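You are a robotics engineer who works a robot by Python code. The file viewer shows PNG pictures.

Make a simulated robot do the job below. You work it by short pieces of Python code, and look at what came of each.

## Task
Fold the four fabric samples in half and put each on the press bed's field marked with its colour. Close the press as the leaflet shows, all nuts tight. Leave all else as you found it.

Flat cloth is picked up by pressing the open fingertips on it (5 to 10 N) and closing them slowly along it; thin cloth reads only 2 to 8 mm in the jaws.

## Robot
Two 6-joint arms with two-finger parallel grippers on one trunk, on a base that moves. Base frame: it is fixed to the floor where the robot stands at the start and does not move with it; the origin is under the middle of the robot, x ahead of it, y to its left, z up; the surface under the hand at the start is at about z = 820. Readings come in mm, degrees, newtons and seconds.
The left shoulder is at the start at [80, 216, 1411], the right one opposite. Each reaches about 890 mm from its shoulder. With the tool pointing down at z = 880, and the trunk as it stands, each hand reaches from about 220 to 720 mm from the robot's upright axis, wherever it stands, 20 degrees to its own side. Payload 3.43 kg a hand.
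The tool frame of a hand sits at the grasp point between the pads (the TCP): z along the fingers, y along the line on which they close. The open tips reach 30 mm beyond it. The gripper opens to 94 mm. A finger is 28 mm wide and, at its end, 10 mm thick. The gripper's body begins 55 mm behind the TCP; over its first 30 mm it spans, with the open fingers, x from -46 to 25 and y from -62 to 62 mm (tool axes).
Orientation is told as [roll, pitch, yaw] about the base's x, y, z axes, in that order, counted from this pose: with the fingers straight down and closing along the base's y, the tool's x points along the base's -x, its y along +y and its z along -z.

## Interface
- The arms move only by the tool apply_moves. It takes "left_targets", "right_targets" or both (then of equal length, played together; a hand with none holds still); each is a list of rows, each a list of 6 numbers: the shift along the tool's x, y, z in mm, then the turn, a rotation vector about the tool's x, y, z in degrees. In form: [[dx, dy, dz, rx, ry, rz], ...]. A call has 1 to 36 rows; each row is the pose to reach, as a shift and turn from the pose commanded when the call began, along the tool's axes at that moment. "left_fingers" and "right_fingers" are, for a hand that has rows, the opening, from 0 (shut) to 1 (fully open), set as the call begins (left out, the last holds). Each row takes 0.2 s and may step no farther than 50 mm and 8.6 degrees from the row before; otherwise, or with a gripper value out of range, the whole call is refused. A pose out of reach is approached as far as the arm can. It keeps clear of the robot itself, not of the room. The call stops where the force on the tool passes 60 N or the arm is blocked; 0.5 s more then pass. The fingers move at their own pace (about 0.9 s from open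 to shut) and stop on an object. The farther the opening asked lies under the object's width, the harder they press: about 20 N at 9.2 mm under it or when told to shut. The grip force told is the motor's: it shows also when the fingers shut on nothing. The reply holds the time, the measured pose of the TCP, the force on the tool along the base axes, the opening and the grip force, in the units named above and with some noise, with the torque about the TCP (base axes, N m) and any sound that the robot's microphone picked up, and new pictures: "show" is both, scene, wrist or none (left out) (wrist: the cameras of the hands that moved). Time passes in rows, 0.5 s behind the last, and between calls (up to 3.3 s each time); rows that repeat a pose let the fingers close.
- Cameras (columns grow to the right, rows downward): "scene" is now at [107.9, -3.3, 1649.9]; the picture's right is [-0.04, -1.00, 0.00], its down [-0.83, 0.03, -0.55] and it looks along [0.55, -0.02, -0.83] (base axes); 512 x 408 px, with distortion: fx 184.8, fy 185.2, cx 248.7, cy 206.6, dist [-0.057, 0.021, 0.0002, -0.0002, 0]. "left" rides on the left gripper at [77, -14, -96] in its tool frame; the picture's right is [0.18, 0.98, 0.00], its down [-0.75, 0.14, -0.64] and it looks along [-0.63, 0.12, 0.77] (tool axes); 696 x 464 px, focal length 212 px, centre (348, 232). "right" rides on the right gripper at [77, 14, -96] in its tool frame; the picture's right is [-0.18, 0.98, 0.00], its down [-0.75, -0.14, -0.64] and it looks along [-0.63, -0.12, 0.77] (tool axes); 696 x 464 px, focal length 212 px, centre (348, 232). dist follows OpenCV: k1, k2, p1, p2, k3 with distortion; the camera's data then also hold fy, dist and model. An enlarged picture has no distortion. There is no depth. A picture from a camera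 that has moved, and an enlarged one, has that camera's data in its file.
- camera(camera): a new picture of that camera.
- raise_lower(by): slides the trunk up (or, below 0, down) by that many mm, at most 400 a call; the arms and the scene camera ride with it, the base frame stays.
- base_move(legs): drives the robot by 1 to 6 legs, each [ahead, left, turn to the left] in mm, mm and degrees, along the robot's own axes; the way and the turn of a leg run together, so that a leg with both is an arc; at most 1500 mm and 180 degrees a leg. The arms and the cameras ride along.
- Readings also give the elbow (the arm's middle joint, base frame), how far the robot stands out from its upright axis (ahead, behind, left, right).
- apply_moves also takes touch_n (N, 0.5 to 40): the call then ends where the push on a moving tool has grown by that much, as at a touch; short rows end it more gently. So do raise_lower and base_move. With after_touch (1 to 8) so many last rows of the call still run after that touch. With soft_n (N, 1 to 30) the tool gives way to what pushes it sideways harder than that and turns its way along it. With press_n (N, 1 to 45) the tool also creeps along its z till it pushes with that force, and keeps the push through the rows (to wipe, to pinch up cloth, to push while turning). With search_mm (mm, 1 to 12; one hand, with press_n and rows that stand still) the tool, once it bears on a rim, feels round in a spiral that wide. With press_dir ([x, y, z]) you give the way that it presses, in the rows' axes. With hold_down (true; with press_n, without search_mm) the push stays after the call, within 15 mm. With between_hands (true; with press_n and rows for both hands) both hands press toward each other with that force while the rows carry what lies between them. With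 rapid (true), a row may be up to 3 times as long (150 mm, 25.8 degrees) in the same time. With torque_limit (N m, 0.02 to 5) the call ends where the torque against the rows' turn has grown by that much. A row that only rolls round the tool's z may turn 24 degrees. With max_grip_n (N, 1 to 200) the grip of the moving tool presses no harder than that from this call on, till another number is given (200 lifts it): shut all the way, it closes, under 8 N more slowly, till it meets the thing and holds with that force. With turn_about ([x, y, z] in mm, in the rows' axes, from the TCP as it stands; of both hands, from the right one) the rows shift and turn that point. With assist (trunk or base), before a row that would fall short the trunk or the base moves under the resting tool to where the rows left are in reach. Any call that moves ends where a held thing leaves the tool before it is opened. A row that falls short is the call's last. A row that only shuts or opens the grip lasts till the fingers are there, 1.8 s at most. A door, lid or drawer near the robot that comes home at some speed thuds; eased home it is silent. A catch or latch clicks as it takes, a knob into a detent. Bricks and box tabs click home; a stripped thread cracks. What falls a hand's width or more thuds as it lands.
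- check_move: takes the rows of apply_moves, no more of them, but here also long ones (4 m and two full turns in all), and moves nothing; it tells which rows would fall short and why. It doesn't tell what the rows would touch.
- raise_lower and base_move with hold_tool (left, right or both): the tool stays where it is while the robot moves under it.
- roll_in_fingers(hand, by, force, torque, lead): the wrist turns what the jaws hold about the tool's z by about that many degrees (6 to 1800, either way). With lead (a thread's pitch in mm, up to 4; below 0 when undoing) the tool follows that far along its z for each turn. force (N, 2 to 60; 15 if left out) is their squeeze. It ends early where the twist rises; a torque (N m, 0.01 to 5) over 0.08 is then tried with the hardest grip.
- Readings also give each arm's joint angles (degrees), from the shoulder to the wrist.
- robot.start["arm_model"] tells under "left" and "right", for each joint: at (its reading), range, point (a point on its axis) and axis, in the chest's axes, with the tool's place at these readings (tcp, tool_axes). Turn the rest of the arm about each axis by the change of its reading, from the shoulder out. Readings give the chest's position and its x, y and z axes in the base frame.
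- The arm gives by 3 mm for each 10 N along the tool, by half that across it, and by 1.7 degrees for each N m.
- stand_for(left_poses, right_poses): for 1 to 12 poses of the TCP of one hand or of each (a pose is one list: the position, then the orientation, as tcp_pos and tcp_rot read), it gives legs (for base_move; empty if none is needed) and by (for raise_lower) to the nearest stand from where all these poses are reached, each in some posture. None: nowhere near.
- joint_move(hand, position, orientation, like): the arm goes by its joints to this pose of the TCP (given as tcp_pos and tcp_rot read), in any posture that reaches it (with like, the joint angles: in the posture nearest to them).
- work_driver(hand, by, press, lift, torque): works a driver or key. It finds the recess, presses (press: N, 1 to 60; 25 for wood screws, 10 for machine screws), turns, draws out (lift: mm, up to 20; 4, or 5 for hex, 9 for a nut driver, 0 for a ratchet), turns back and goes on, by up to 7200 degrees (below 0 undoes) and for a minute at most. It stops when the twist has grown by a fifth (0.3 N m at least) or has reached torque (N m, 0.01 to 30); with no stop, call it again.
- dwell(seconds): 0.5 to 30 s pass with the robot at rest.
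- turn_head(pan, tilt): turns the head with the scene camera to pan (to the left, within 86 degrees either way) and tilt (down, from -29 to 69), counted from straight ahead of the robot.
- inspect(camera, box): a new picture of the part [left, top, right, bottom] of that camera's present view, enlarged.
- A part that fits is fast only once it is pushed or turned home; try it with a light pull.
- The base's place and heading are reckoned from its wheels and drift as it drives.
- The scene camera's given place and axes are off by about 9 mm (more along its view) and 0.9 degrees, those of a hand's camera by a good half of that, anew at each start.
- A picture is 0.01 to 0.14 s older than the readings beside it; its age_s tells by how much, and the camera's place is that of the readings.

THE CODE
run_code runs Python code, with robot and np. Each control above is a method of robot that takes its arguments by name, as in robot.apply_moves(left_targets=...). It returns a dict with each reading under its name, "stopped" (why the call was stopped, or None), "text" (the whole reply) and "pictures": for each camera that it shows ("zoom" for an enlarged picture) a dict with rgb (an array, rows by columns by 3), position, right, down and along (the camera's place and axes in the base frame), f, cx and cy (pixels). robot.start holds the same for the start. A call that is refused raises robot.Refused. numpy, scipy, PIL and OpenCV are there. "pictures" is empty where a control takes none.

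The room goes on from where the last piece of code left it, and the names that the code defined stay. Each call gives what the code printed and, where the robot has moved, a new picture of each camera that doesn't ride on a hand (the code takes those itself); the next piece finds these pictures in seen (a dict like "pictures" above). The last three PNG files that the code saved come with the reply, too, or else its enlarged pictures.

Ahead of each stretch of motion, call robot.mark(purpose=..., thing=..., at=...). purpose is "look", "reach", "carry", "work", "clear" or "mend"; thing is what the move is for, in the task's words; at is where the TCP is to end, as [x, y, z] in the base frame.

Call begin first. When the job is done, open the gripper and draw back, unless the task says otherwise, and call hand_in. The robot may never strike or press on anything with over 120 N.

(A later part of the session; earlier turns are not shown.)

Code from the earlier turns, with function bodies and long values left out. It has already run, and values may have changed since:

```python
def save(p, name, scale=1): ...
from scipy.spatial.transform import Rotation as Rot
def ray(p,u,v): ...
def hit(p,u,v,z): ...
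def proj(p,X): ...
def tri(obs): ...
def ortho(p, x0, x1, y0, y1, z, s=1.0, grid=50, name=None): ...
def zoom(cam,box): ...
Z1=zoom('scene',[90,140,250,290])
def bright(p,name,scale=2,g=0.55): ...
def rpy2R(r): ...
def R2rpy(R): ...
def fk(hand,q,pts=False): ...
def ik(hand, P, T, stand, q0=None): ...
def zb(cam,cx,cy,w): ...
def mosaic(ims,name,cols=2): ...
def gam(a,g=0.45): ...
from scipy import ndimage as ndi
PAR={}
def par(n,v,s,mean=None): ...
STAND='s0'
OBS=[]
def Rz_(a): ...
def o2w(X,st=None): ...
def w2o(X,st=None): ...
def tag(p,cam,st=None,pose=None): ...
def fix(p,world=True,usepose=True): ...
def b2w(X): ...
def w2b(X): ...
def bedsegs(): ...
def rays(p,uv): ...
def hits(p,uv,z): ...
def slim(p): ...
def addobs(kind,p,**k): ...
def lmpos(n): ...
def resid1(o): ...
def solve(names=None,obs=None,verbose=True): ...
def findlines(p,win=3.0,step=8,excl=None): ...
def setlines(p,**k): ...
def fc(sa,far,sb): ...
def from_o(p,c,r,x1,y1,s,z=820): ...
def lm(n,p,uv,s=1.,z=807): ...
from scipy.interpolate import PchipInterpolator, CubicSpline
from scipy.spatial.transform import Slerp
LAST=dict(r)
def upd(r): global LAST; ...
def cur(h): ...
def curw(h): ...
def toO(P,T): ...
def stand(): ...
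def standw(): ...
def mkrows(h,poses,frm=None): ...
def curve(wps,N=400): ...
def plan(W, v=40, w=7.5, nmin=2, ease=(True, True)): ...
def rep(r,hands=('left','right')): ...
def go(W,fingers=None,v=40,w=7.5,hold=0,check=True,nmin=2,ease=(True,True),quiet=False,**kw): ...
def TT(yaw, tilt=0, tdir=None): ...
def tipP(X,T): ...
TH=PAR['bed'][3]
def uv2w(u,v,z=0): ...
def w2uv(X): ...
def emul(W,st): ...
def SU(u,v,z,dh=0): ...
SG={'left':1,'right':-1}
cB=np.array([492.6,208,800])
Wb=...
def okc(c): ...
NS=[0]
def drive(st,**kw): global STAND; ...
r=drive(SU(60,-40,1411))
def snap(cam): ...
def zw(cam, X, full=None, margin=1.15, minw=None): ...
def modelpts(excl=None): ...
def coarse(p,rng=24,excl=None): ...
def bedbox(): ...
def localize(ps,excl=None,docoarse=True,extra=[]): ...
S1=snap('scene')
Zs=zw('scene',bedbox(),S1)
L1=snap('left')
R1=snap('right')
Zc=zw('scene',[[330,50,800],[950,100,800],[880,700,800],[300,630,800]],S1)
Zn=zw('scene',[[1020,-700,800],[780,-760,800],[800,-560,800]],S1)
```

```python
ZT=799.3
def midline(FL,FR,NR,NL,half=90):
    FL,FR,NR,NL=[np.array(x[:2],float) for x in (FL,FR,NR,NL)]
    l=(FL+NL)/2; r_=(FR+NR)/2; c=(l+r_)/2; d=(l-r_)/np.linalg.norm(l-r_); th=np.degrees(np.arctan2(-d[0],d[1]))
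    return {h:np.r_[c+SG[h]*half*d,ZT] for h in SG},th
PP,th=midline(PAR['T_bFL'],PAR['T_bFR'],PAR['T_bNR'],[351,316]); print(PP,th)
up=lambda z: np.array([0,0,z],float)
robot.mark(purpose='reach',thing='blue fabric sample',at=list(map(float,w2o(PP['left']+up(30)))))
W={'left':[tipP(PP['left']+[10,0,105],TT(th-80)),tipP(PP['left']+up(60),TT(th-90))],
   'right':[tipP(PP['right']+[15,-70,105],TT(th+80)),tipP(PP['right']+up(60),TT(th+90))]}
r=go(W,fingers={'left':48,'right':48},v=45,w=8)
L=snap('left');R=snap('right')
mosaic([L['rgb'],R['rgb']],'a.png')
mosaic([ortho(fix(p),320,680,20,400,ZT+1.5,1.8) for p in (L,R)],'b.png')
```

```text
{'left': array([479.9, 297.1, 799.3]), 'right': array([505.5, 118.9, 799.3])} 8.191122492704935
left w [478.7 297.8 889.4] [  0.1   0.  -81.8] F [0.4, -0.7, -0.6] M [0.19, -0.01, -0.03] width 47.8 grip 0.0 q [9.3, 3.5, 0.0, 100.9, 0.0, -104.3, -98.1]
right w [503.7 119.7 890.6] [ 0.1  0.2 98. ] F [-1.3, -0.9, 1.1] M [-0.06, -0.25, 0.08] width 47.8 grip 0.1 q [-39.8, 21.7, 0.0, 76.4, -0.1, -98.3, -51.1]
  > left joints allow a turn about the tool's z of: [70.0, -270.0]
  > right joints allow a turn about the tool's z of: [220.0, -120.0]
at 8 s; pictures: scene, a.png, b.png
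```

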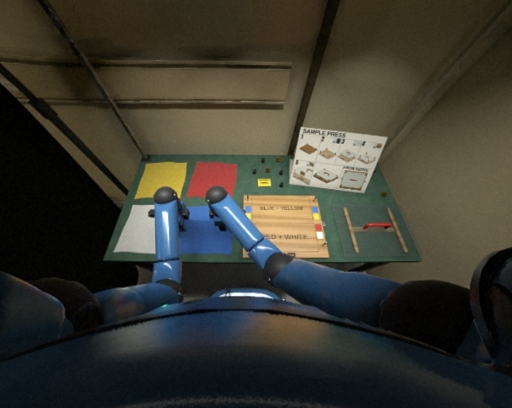

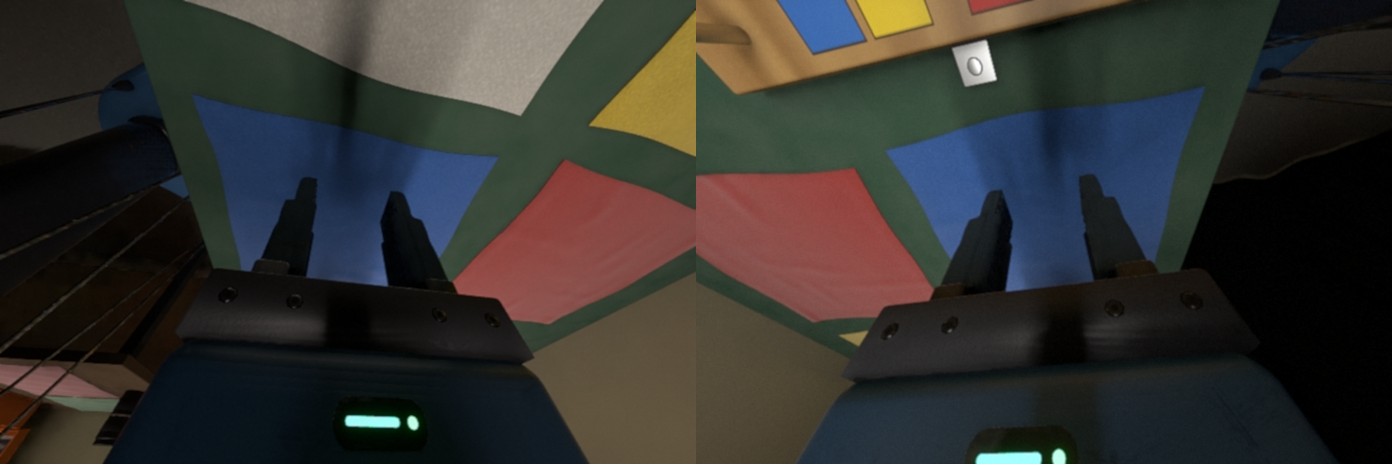

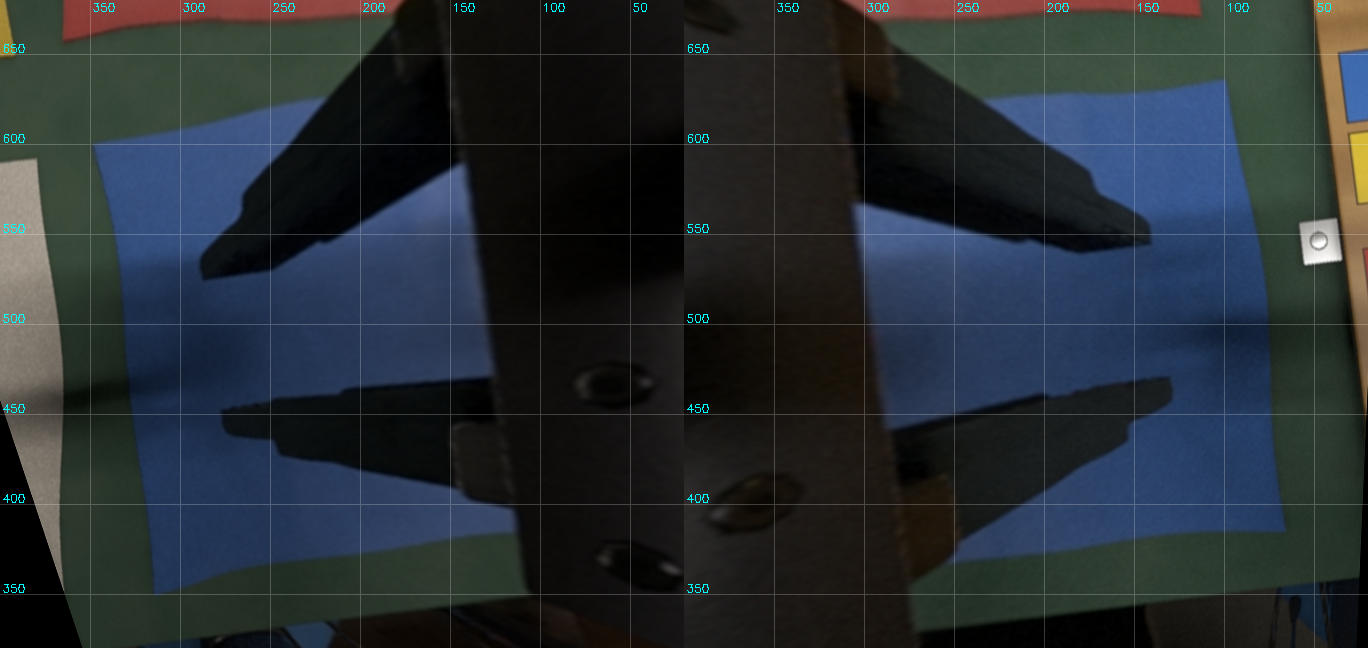

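```python
S1b=snap('scene')
Zbed1=zw('scene',bedbox(),S1b); Zpl1=zw('scene',[[420,-420,820],[460,-800,820],[760,-770,820],[720,-390,820]],S1b)
Zpar1=zw('scene',[[760,40,800],[1010,40,800],[1010,-170,800],[760,-170,800]],S1b); Zc1=zw('scene',[[620,80,800],[950,100,800],[880,700,800],[600,660,800]],S1b)
Zn1=Zn
PP,th=midline([600,347.5],[635.5,99.3],[385.5,66.5],[349.4,314]); 
for h in PP: PP[h]+=[2,0,0]
robot.mark(purpose='work',thing='blue fabric sample: pinch its middle line',at=list(map(float,w2o(PP['left']+up(30)))))
r=go({h:[tipP(PP[h]+up(4),TT(th-SG[h]*90))] for h in SG},v=30)
still=lambda n:[[0,0,0,0,0,0]]*n
r=upd(robot.apply_moves(left_targets=still(4),right_targets=still(4),press_n=7)); rep(r)
```

```text
left w [481.6 295.6 833.8] [  0.1   0.  -81.8] F [-0.4, -0.2, -0.8] M [0.08, -0.17, -0.02] width 47.8 grip 0.0 q [8.8, 3.5, 0.0, 90.9, 0.0, -94.3, -97.7]
right w [507.4 117.4 833. ] [-0.3 -0.2 98.4] F [-1.9, 0.5, 1.4] M [-0.13, -0.11, -0.02] width 47.8 grip 0.0 q [-39.3, 22.3, 0.0, 65.1, 0.0, -87.0, -52.0]
  > left joints allow a turn about the tool's z of: [70.0, -270.0]
  > right joints allow a turn about the tool's z of: [220.0, -120.0]
left w [481.4 295.6 831.4] [  0.1   0.1 -81.8] F [-0.2, -1.4, 8.1] M [0.33, -0.02, 0.1] width 47.8 grip 0.1 q [8.8, 3.6, 0.0, 90.3, 0.0, -93.8, -97.7]
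right w [507.6 117.5 830.9] [-0.3 -0.2 98.4] F [-1.7, -0.1, 6.2] M [-0.35, -0.1, 0.05] width 47.8 grip 0.1 q [-39.2, 22.5, 0.0, 64.2, 0.0, -86.5, -52.1]
  > left joints allow a turn about the tool's z of: [70.0, -270.0]
  > right joints allow a turn about the tool's z of: [220.0, -120.0]
at 11 s; pictures: scene, 055_zoom.png, 056_zoom.png, 057_zoom.png
```

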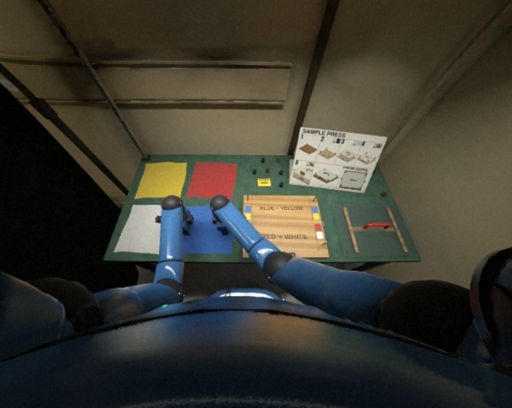

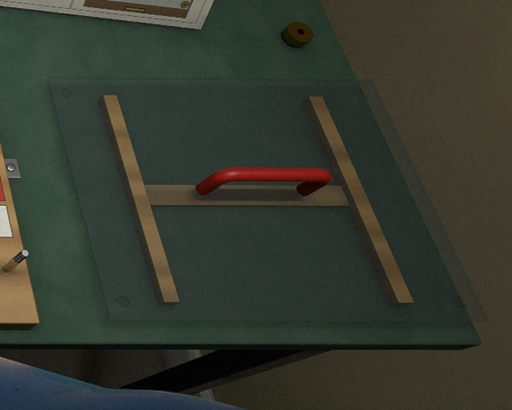

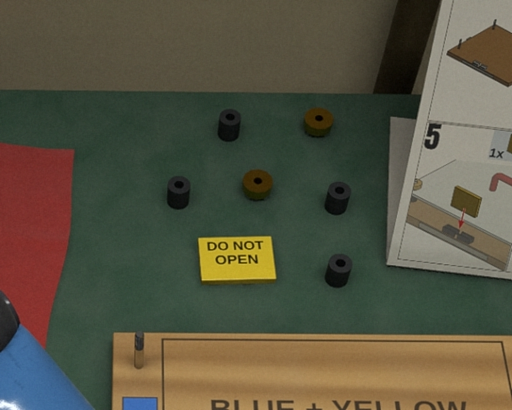

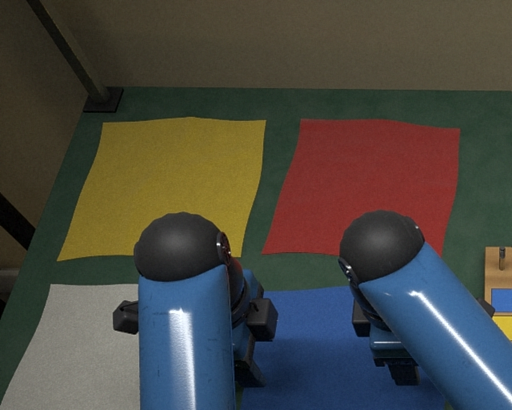

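```python
r=upd(robot.apply_moves(left_targets=still(7),right_targets=still(7),left_fingers=0,right_fingers=0,press_n=7,max_grip_n=20)); rep(r)
L=snap('left');R=snap('right')
mosaic([gam(L['rgb'],.7),gam(R['rgb'],.7)],'a.png')
Z=zw('scene',[[340,50,800],[650,80,800],[620,360,800],[330,330,800]]); save(Z,'b.png',1.6)
```

```text
left w [482.  294.7 831.7] [  0.2  -0.1 -81.8] F [1.0, -3.0, 7.3] M [0.03, -0.16, 0.01] width 3.6 grip 7.5 q [8.7, 3.6, 0.0, 90.4, 0.1, -93.9, -97.6]
right w [507.8 118.3 830.9] [-0.2 -0.6 98.5] F [-2.7, 1.6, 5.4] M [-0.17, -0.24, 0.03] width 3.6 grip 5.9 q [-39.2, 22.5, 0.0, 64.3, 0.3, -86.4, -52.3]
  > left joints allow a turn about the tool's z of: [70.0, -270.0]
  > right joints allow a turn about the tool's z of: [220.0, -120.0]
at 17 s; pictures: scene, a.png, b.png
```

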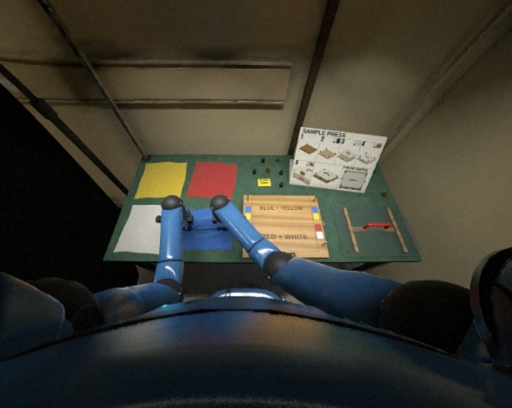

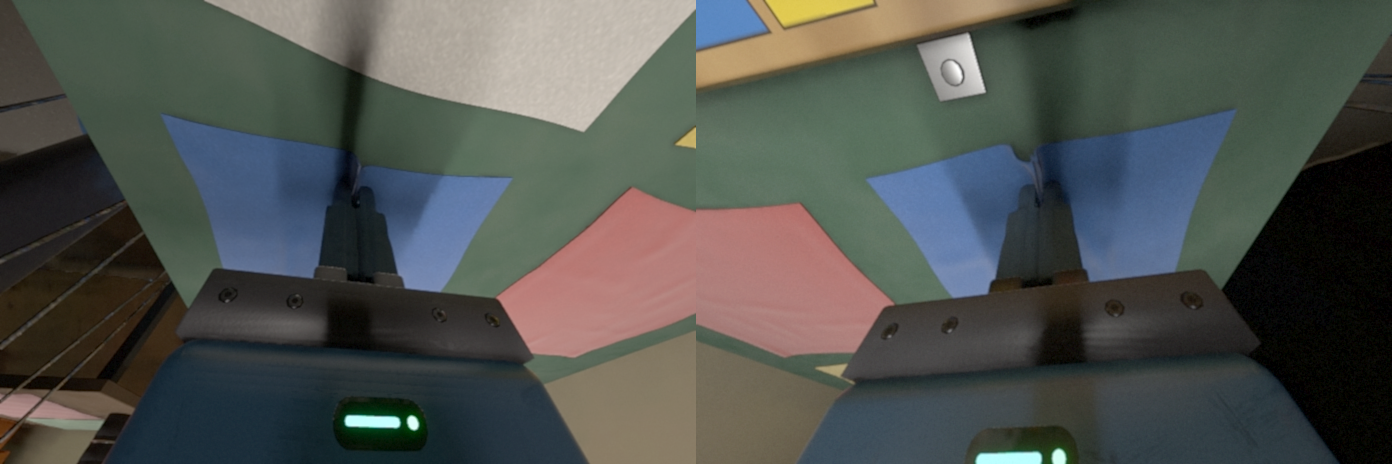

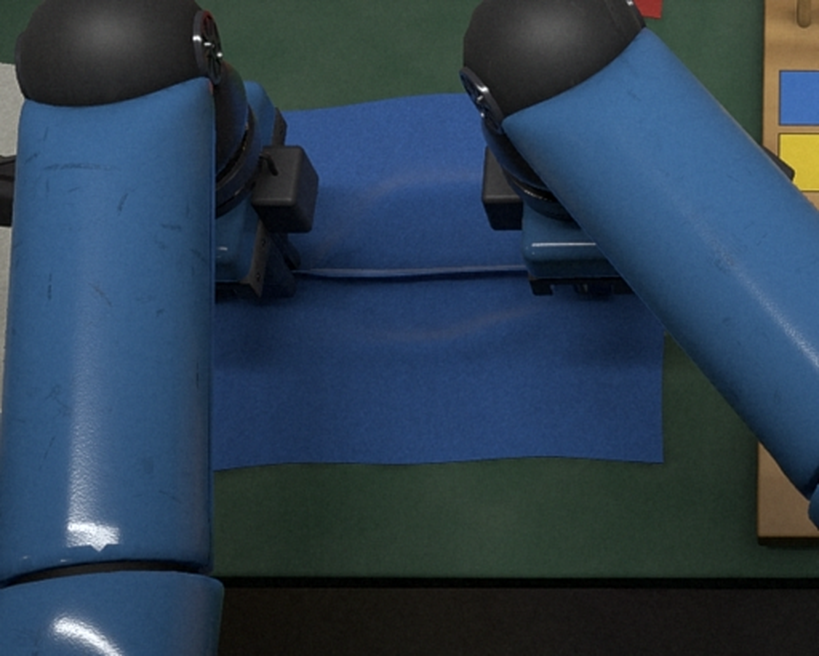

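```python
for h,p,uvs in (('left',L,[(162,114),(512,178)]),('right',R,[(867-696,178),(1236-696,109)])):
    P,T=curw(h); print(h,[ (T.T@(hit(fix(p),u,v,ZT+1.5)-P)) for u,v in uvs])
robot.mark(purpose='work',thing='blue fabric sample: lift so that it folds in half',at=[470,295,965])
W={h:[tipP(PP[h]+up(60),TT(th-SG[h]*90,0)),tipP(PP[h]+up(150),TT(th-SG[h]*90,12))] for h in SG}
r=go(W,v=22)
L=snap('left');R=snap('right')
mosaic([gam(L['rgb'],.7),gam(R['rgb'],.7)],'a.png')
Z=zw('scene',[[340,50,800],[650,80,800],[620,360,800],[330,330,800]]); save(Z,'b.png',1.6)
```

```text
left [array([  36.2, -109.6,   30.5]), array([ 36. , 100.6,  31.2])]
right [array([  36.7, -103.6,   30.1]), array([ 35.6, 106.6,  29.4])]
left w [474.9 295.1 976.2] [ 11.9  -0.1 -81.9] F [1.1, -2.7, 1.2] M [-0.02, -0.05, 0.08] width 3.4 grip 7.4 q [10.1, 0.1, 0.0, 120.3, 2.1, -108.6, -98.2]
right w [501.  117.4 976.5] [-11.9   0.3  98.3] F [-0.9, 3.2, -0.7] M [-0.16, -0.12, -0.01] width 3.2 grip 6.0 q [-43.3, 18.2, 0.0, 96.6, -8.5, -105.8, -50.9]
  > left joints allow a turn about the tool's z of: [70.0, -270.0]
  > right joints allow a turn about the tool's z of: [220.0, -120.0]
at 20 s; pictures: scene, a.png, b.png
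```

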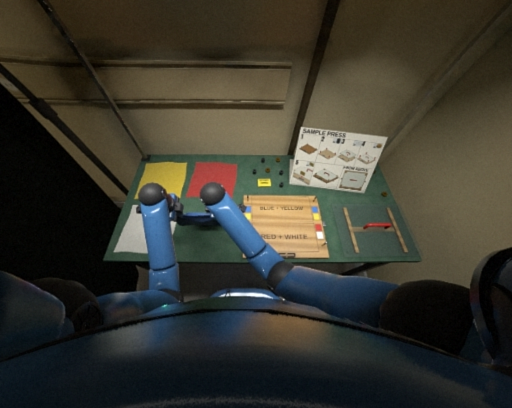

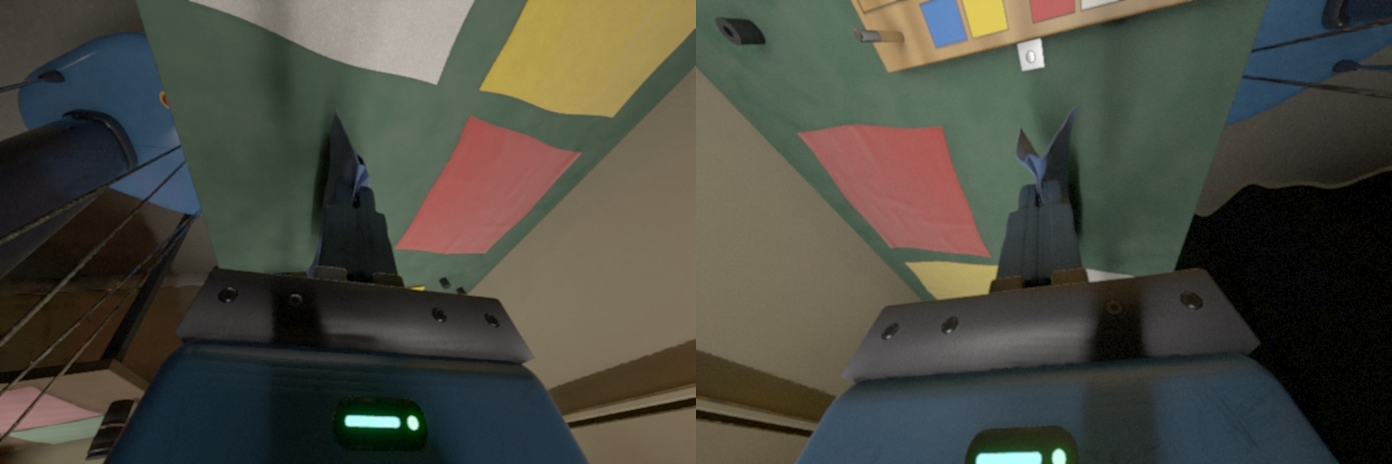

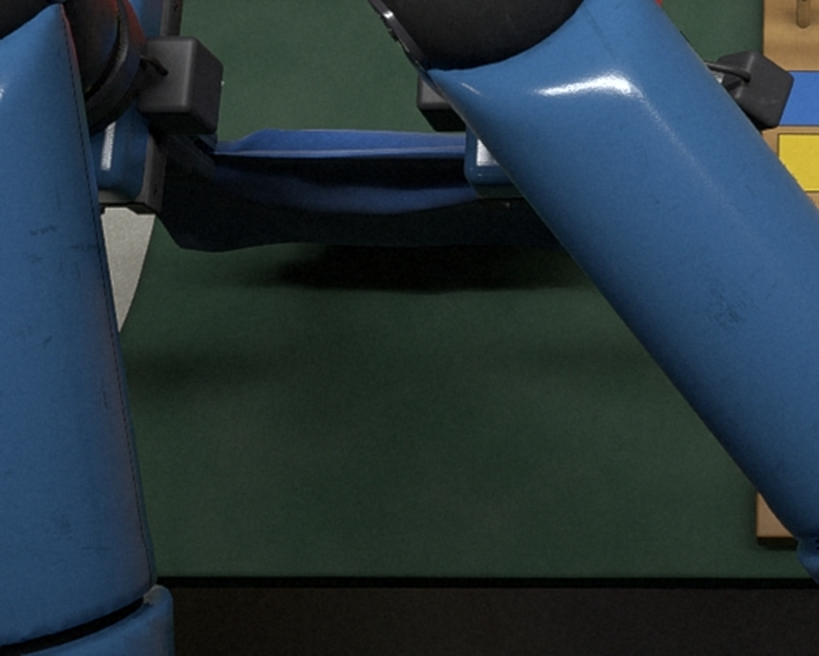

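```python
def LP(h,a,hh,tilt,b0=0,half=90,sk=0): return tipP(b2w([a+SG[h]*sk,b0+SG[h]*half,hh]),TT(TH-SG[h]*90,tilt))
TH=PAR['bed'][3]
robot.mark(purpose='carry',thing='blue fabric sample to the BLUE + YELLOW field',at=list(map(float,w2o(LP('left',38,10,32)[0]))))
W={h:[LP(h,20,182,26,290),LP(h,130,182,32,40),LP(h,176,128,32,0)] for h in SG}
r=go(W,v=36)
L=snap('left');R=snap('right')
mosaic([gam(L['rgb'],.7),gam(R['rgb'],.7)],'a.png')
Z=zw('scene',bedbox()+up(60)); save(Z,'b.png',1.6)
```

```text
left w [719.4 -48.3 974. ] [ 31.9   0.  -82.9] F [-0.7, -4.1, 0.5] M [-0.09, -0.26, 0.17] width 3.4 grip 7.1 q [-34.2, 34.6, 0.0, 64.8, -18.1, -72.9, -54.5]
right w [ 739.5 -228.7  974.3] [-32.    0.1  96.9] F [-3.3, 6.0, 0.0] M [-0.3, -0.09, 0.23] width 3.2 grip 6.1 q [7.7, 18.3, 0.0, 91.0, 4.0, -77.5, -97.4]
  > left joints allow a turn about the tool's z of: [110.0, -220.0]
  > right joints allow a turn about the tool's z of: [270.0, -70.0]
at 24 s; pictures: scene, a.png, b.png
```

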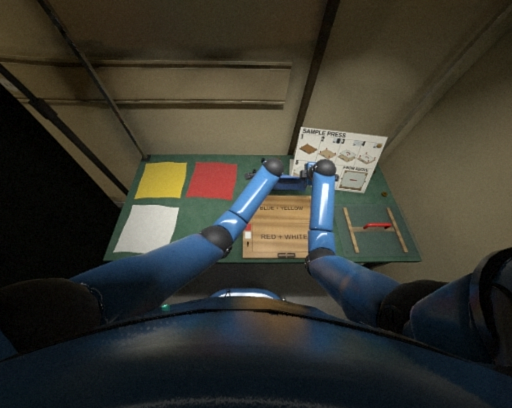

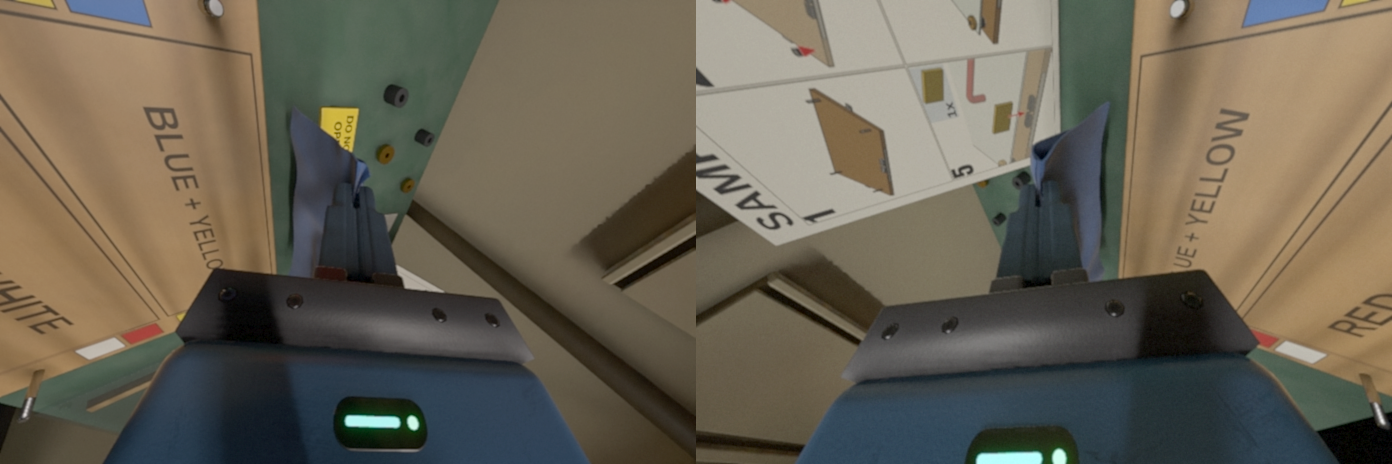

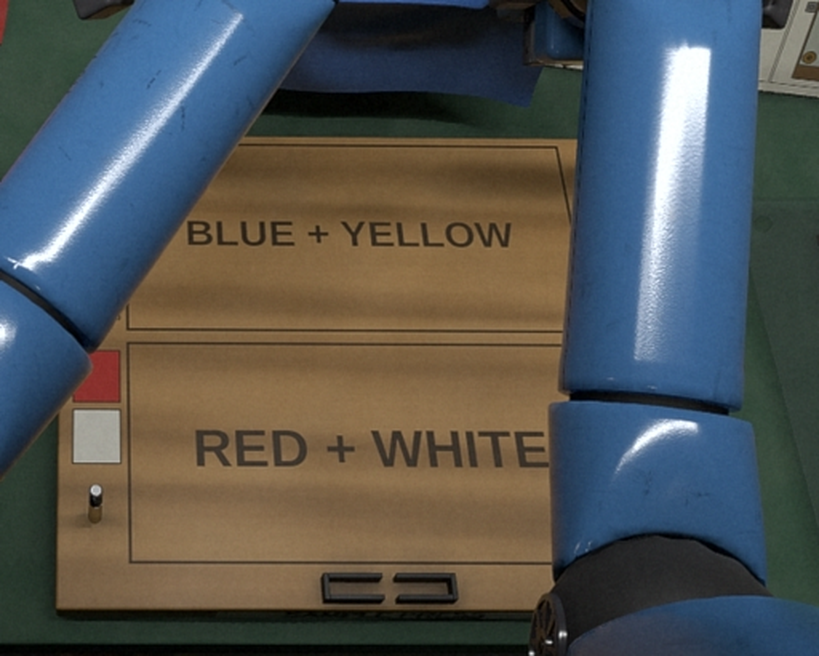

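```python
W={h:[LP(h,166,101,32,0,89.3),LP(h,132,84,32,0,89.3),LP(h,80,42,33,0,89.3),LP(h,42,12,34,0,89.3)] for h in SG}
r=go(W,v=16)
L=snap('left');R=snap('right')
mosaic([gam(L['rgb'],.7),gam(R['rgb'],.7)],'a.png')
def bortho(p,a0=-170,a1=190,b0=-210,b1=210,z=2,s=2.,name=None,grid=20):
    q=dict(fix(p)); b=PAR['bed']; Rb=Rz_(-b[3])
    q.update(position=w2b(q['position']),right=Rb@q['right'],down=Rb@q['down'],along=Rb@q['along'])
    return ortho(q,a0,a1,b0,b1,z,s,grid,name)
Z=zw('scene',bedbox()); bortho(Z,name='b.png')
mosaic([bortho(L,-20,180,-20,200,s=3),bortho(R,-20,180,-200,20,s=3)],'c.png')
```

```text
left w [585.2 -64.8 855.6] [ 33.9  -0.1 -82.4] F [1.5, -2.1, -0.6] M [0.3, -0.18, 0.23] width 3.4 grip 7.0 q [-44.5, 15.1, 0.0, 73.5, -25.6, -65.5, -39.0]
right w [ 607.8 -241.6  856.8] [-34.1   0.3  97.6] F [-1.6, 2.1, 1.3] M [-0.29, -0.04, -0.16] width 3.2 grip 5.8 q [10.6, -5.1, 0.0, 98.1, 6.8, -59.6, -102.9]
  > left joints allow a turn about the tool's z of: [130.0, -210.0]
  > right joints allow a turn about the tool's z of: [270.0, -70.0]
at 27 s; pictures: scene, a.png, b.png, c.png
```

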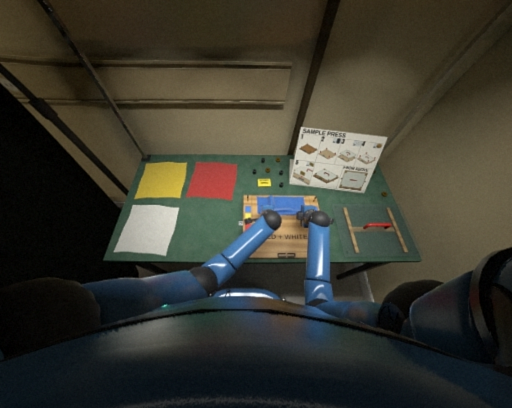

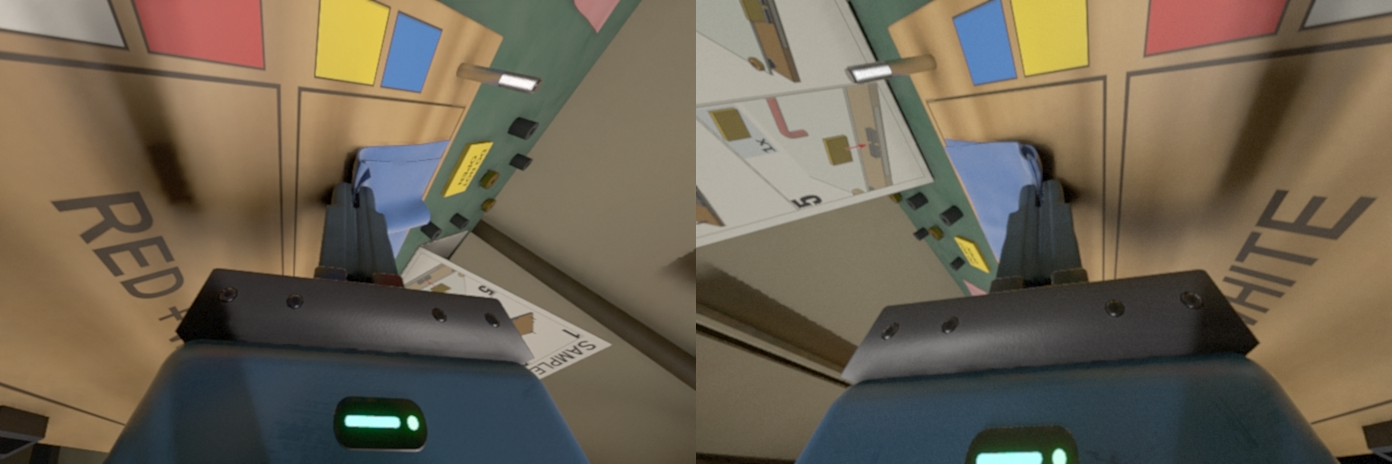

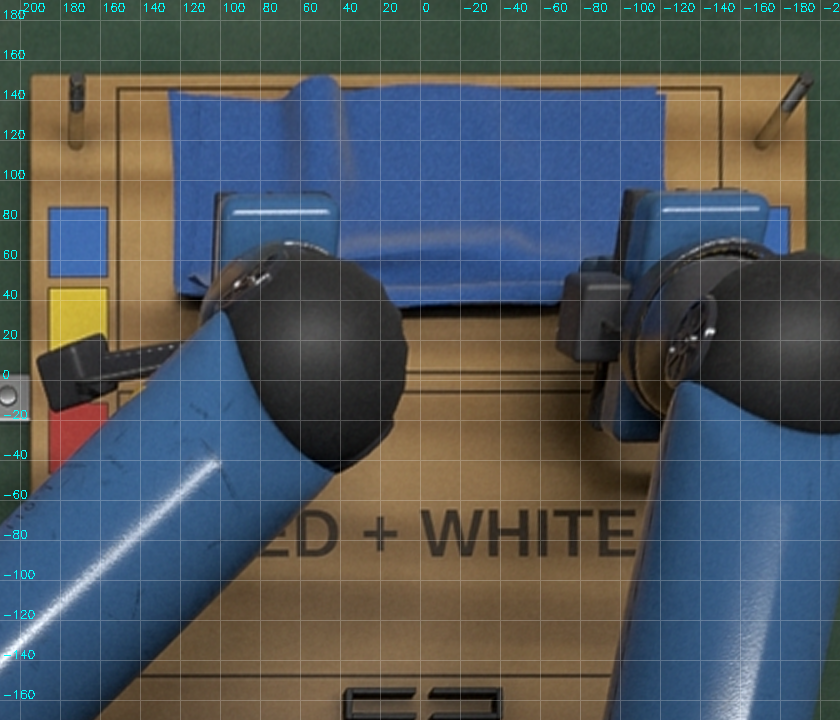

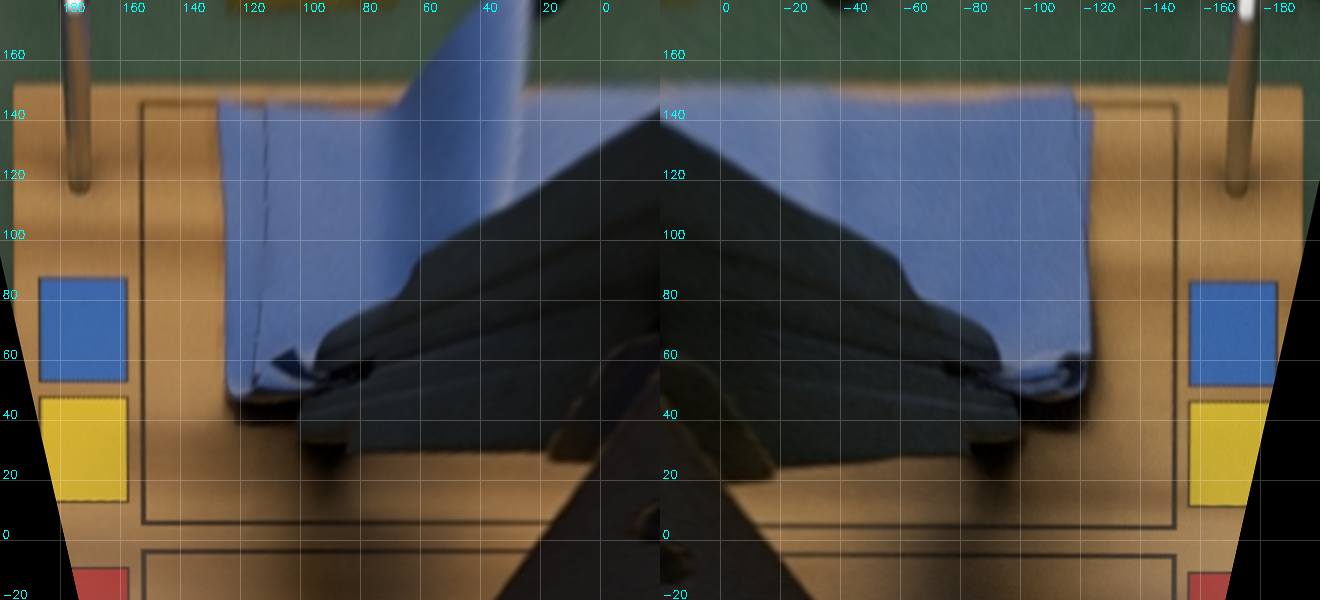

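```python
r=go({h:[LP(h,33,11,34,0,89.6)] for h in SG},v=8)
robot.mark(purpose='clear',thing='blue fabric sample',at=list(map(float,w2o(LP('left',-20,110,25)[0]))))
def release(a,hh,tilt,b0=0,half=89.6,op=32):
    A={}
    for h in SG:
        ps=[LP(h,a,hh+2,tilt,b0,half),LP(h,a-1,hh+5,tilt,b0,half),LP(h,a-3,hh+7,tilt,b0,half),LP(h,a-8,hh+10,tilt,b0,half),LP(h,a-17,hh+18,tilt,b0,half),LP(h,a-28,hh+34,tilt,b0,half),LP(h,a-38,hh+60,tilt-4,b0,half),LP(h,a-43,hh+85,tilt-9,b0,half),LP(h,a-44,hh+95,tilt-11,b0,half)]
        A[h+'_targets']=mkrows(h,ps); A[h+'_fingers']=op/94
    c=robot.check_move(**{k:v for k,v in A.items() if 'targets' in k}); print(c['text'])
    r=upd(robot.apply_moves(**A)); rep(r); return r
r=release(33,11,34)
L=snap('left');R=snap('right')
mosaic([gam(L['rgb'],.7),gam(R['rgb'],.7)],'a.png')
Z=zw('scene',bedbox()); bortho(Z,name='b.png')
mosaic([bortho(L,-20,180,-20,200,s=3),bortho(R,-20,180,-200,20,s=3)],'c.png')
```

```text
left w [575.2 -66.  855.3] [ 33.9  -0.2 -83. ] F [-0.1, -2.7, 1.4] M [0.14, -0.26, 0.22] width 3.4 grip 7.5 q [-45.3, 13.7, 0.0, 75.4, -25.5, -65.9, -39.0]
right w [ 598.5 -243.9  855. ] [-34.1  -0.3  97.1] F [-1.0, 3.2, 1.2] M [-0.05, -0.04, -0.14] width 3.2 grip 5.2 q [11.2, -6.4, 0.0, 99.1, 7.5, -59.4, -103.1]
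  > left joints allow a turn about the tool's z of: [130.0, -210.0]
  > right joints allow a turn about the tool's z of: [270.0, -70.0]
every row is in reach
left w [537.1 -71.5 953.2] [ 23.3   0.2 -82.8] F [-0.3, 0.9, 1.0] M [-0.07, -0.24, -0.08] width 32.5 grip 0.0 q [-46.0, 14.3, 0.0, 95.6, -16.7, -93.2, -47.3]
right w [ 560.3 -249.1  953.7] [-22.9   0.2  97.1] F [-0.3, 0.9, -0.5] M [-0.55, -0.2, -0.09] width 32.1 grip 0.0 q [11.1, -4.8, 0.0, 118.9, 4.1, -91.6, -100.2]
  > left joints allow a turn about the tool's z of: [120.0, -220.0]
  > right joints allow a turn about the tool's z of: [270.0, -70.0]
at 31 s; pictures: scene, a.png, b.png, c.png
```

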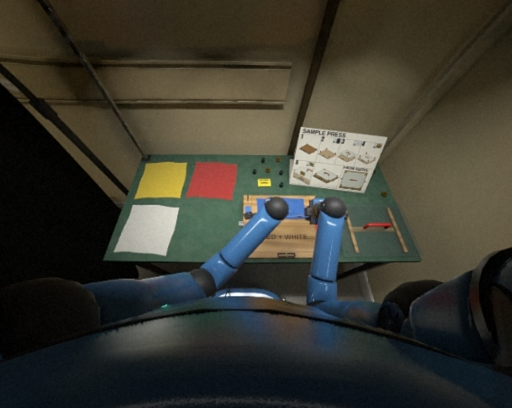

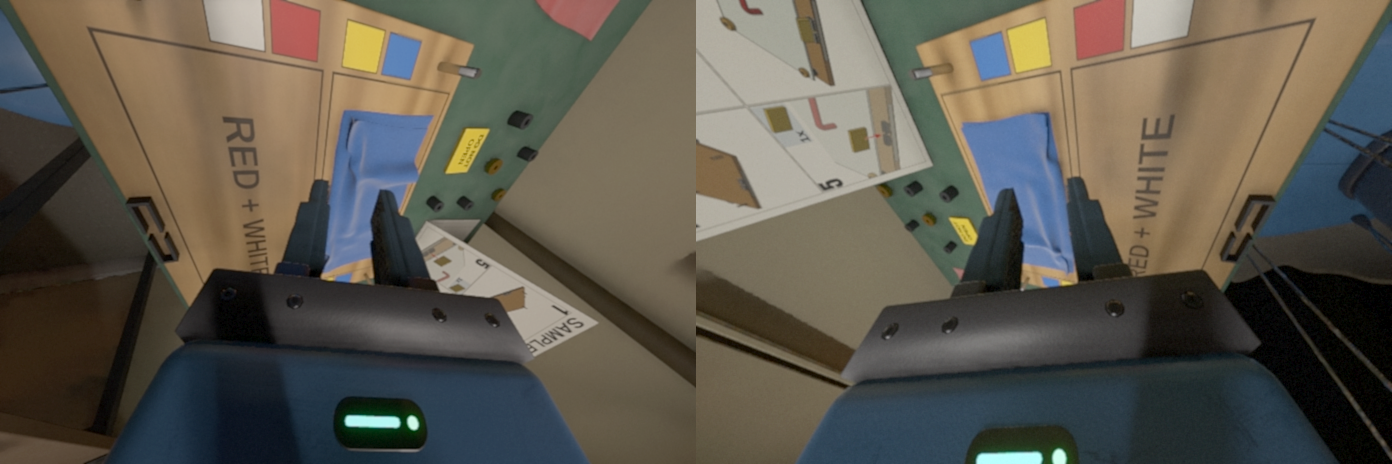

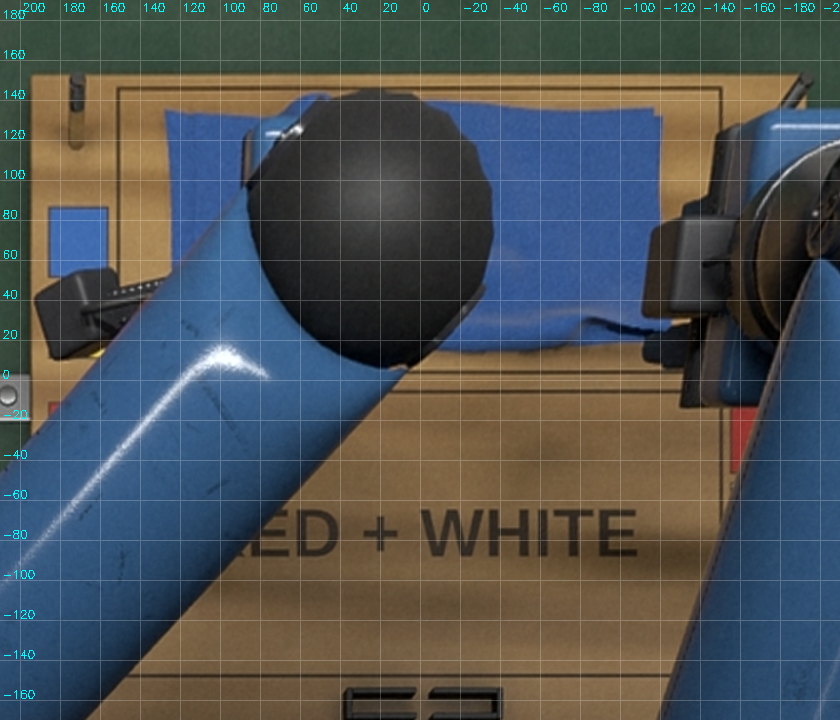

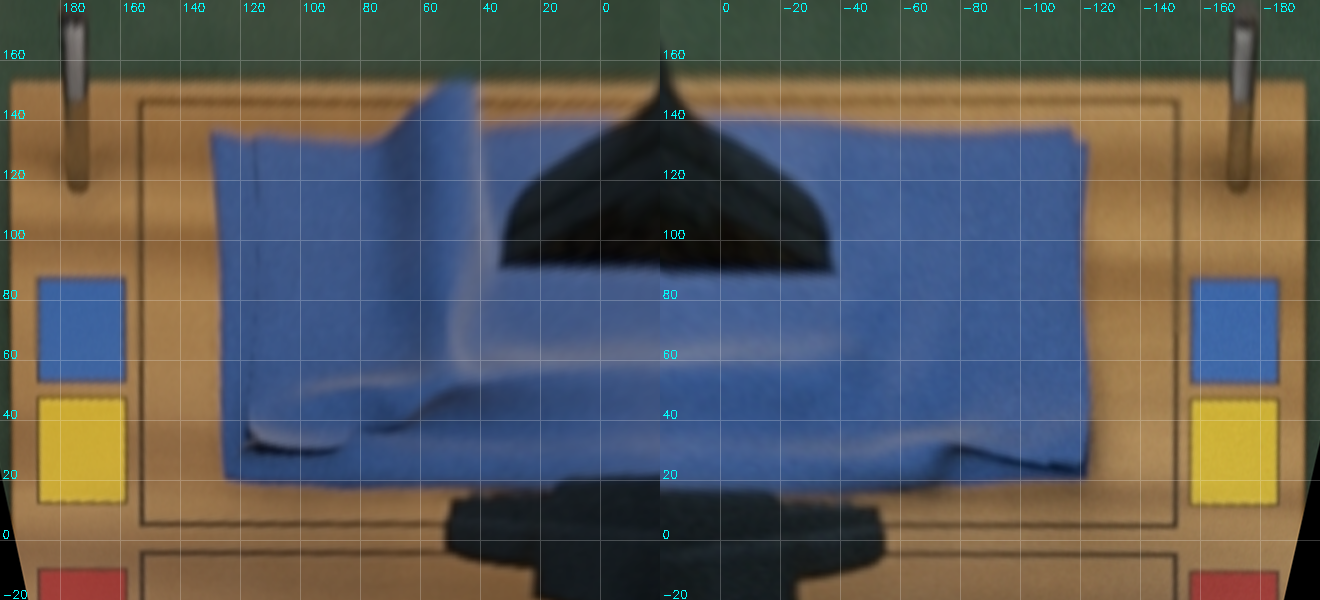

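```python
import os
print(sorted(os.listdir('.'))[-60:])
S=snap('scene')
Zf=tag(zoom('scene',[95,200,425,330]),'scene'); bright(Zf,'a.png',2.4,.45)
Lb=tag(zoom('left',[0,0,260,464]),'left'); Rb=tag(zoom('right',[440,0,696,464]),'right')
mosaic([gam(Lb['rgb'],.4),gam(Rb['rgb'],.4)],'b.png')
```

```text
['.link', '.mark', '.new', '.shown', 'a.png', 'b.png', 'c.png', 'now.json', 'pics', 'printed.txt']
at 31 s; pictures: a.png, b.png
```

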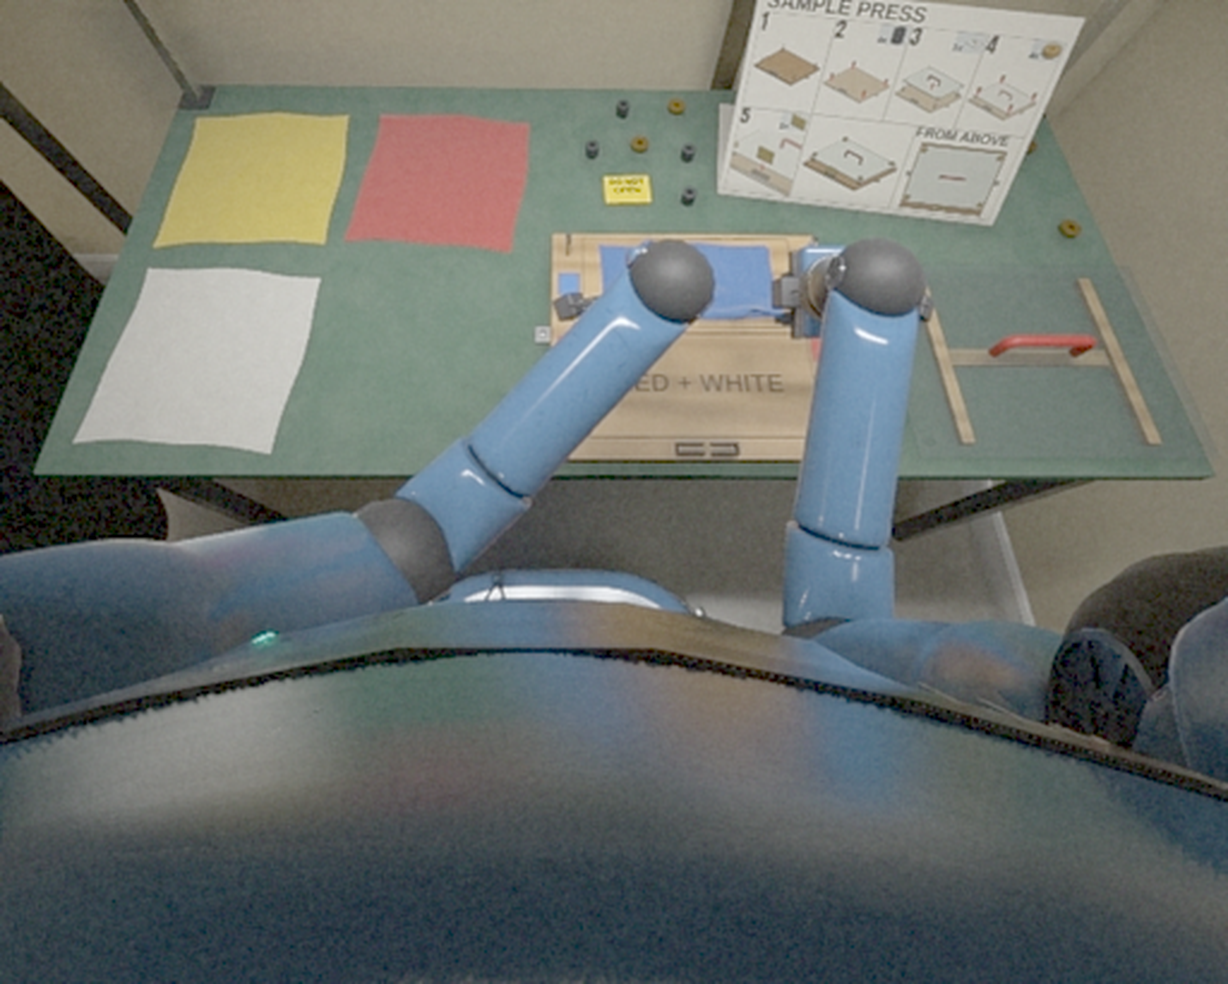

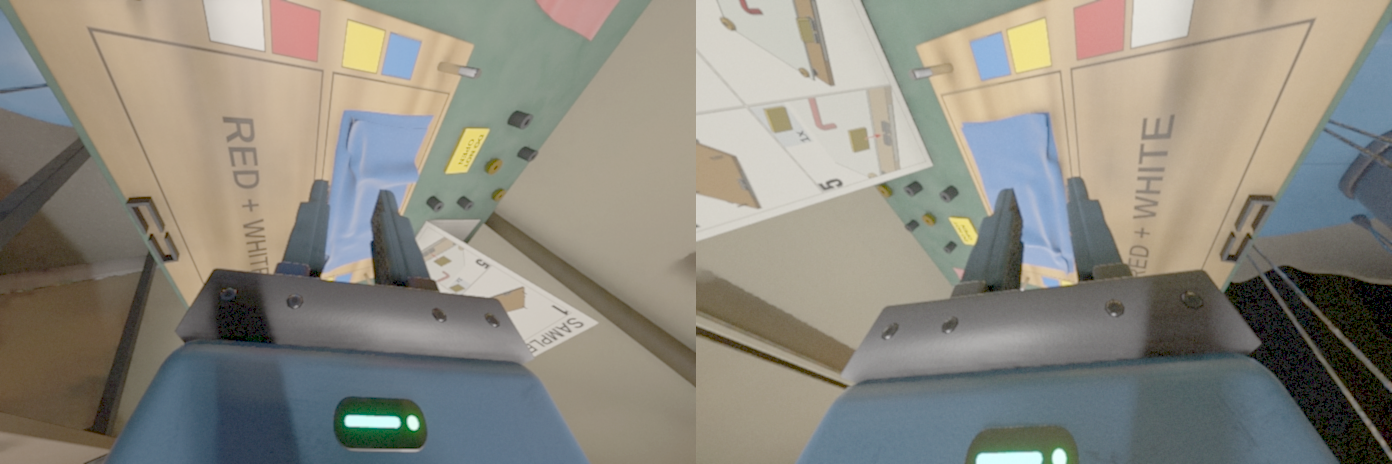

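```python
q=fix(Zf)
for n,(u,v,z) in dict(skirt1=(1000,520,0),skirt2=(1025,620,0),skirt1b=(1003,515,80),tabNL=(35,472,799),tabNR=(1212,476,799),tabFL=(190,85,799),basefront=(560,570,250),baseR=(690,610,250),legR_top=(1040,482,740),legR2=(900,530,400),legL=(200,485,700),legL2=(265,520,450)).items():
    print(n,w2uv(hit(q,u/2.4,v/2.4,z)))
cl={c:[PAR['T_'+c+k] for k in('FL','FR','NR','NL')] for c in 'yr'}
PPy,thy=midline(*cl['y'],half=100); print(PPy,thy,[w2uv(p) for p in PPy.values()])
def test(W,st):
    print(emul(W,st)['text'][:300])
    for h in W:
        q=None
        for P,T in W[h]: q,e,el=ik(h,P,T,st,q); print('  ',h,q,round(e,1),el+[0,0,st[3]])
Wy={h:[tipP(PPy[h]+up(z),TT(thy-SG[h]*90,t)) for z,t in((100,10),(50,0),(0,0),(60,0),(150,14),(200,25))] for h in SG}
test(Wy,SU(100,400,1240))
Wl={h:[LP(h,130,182,32,0),LP(h,176,128,32,0),LP(h,33,11,34),LP(h,-11,106,23)] for h in SG}
test(Wl,SU(0,-200,1240))
```

```text
skirt1 [  435.8 -1091.3     0. ]
skirt2 [  225.3 -1079.      0. ]
skirt1b [  433.5 -1050.6    80. ]
tabNL [358.6 598.6 799. ]
tabNR [ 357.6 -868.7  799. ]
tabFL [1012.2  593.7  799. ]
basefront [302.  -47.6 250. ]
baseR [ 233.3 -292.   250. ]
legR_top [ 362.6 -688.9  740. ]
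legR2 [ 352.9 -651.   400. ]
legL [364.4 445.4 700. ]
legL2 [359.8 452.  450. ]
{'left': array([736.8, 631. , 799.3]), 'right': array([769. , 433.6, 799.3])} 9.267248200380056 [array([810.4, 533.2, 799.3]), array([817.5, 333.3, 799.3])]
right hand would fall short: row 3 (row 3: the arm is stretched; short by 4.0 mm and 0.0 degrees; no clear posture reaches the last pose from here; it does with the base 0.0 mm ahead and 100.0 to the left; it does with the tool turned by [-11.0, 9.0, -5.0] degrees about the base axes; with assist th
   left [  -7.9   48.     0.    68.    -1.4 -106.   -80.5] 0.0 [ 370.8  175.  1025. ]
   left [  -7.4   54.7    0.    46.1    0.  -100.8  -80.5] 0.0 [ 394.3  174.6 1061.1]
   left [ -7.4  54.8   0.   36.9   0.  -91.7 -80.5] 0.0 [ 394.6  174.5 1061.7]
   left [  -7.4   55.     0.    47.4    0.  -102.4  -80.5] 0.0 [ 395.   174.5 1062.5]
   left [  -8.2   48.7    0.    75.6   -2.1 -110.5  -80.8] 0.0 [ 373.4  173.5 1028.8]
   left [  -8.8   46.     0.    88.8   -4.  -110.   -81.3] 0.0 [ 362.6  171.8 1014.9]
   right [ -14.    51.7    0.    60.5   -2.5 -102.5  -78.8] 0.0 [ 377.9 -141.2 1044.8]
   right [-13.1  61.3   0.   32.8   0.  -94.1 -78.9] 0.0 [ 406.5 -139.3 1098.5]
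   right [-13.1  66.7   0.   12.5   0.  -79.  -78.9] 2.2 [ 418.  -136.6 1130.8]
   right [-13.1  61.2   0.   34.9   0.  -96.  -78.9] 0.0 [ 406.2 -139.3 1097.8]
   right [ -14.4   52.     0.    68.9   -3.6 -107.3  -79.1] 0.0 [ 378.2 -139.1 1046.1]
   right [ -15.5   48.7    0.    82.9   -6.8 -107.3  -80. ] 0.0 [ 365.7 -136.5 1029. ]
left hand would fall short: row 4 (row 4: joint 5 at its end (1 is at the shoulder); short by 16.0 mm and 2.0 degrees; the last pose is in reach with the trunk moved by 50.0 mm; with assist the robot looks for a place from which the rows are in reach)
right hand would fall short: row 4 (row 4: joint
   left [ -18.    39.8    0.    99.1   -9.9 -108.   -77.7] 0.0 [327.6 135.2 985.6]
   left [-16.5  40.4   0.   85.9  -8.7 -95.4 -76.7] 0.0 [332.1 141.  988.4]
   left [-22.6  11.5   0.  109.7 -12.4 -89.3 -70.8] 0.0 [180.  173.9 892.5]
   left [ -22.8   19.7    0.   119.4  -10.  -115.   -73.4] 17.7 [224.4 154.8 911.5]
   right [ -11.7   38.2    0.   102.6   -6.5 -109.2  -82.2] 0.0 [ 327.6 -164.3  978.3]
   right [-10.7  38.6   0.   89.5  -5.7 -96.5 -81.6] 0.0 [ 330.3 -168.3  980.1]
   right [-14.8   8.9   0.  113.2  -8.2 -89.  -77.5] 0.0 [ 169.4 -191.8  888. ]
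   right [ -15.    17.1    0.   123.1   -6.7 -115.   -79.2] 20.1 [ 216.8 -178.8  904.8]
at 31 s; pictures: scene
```

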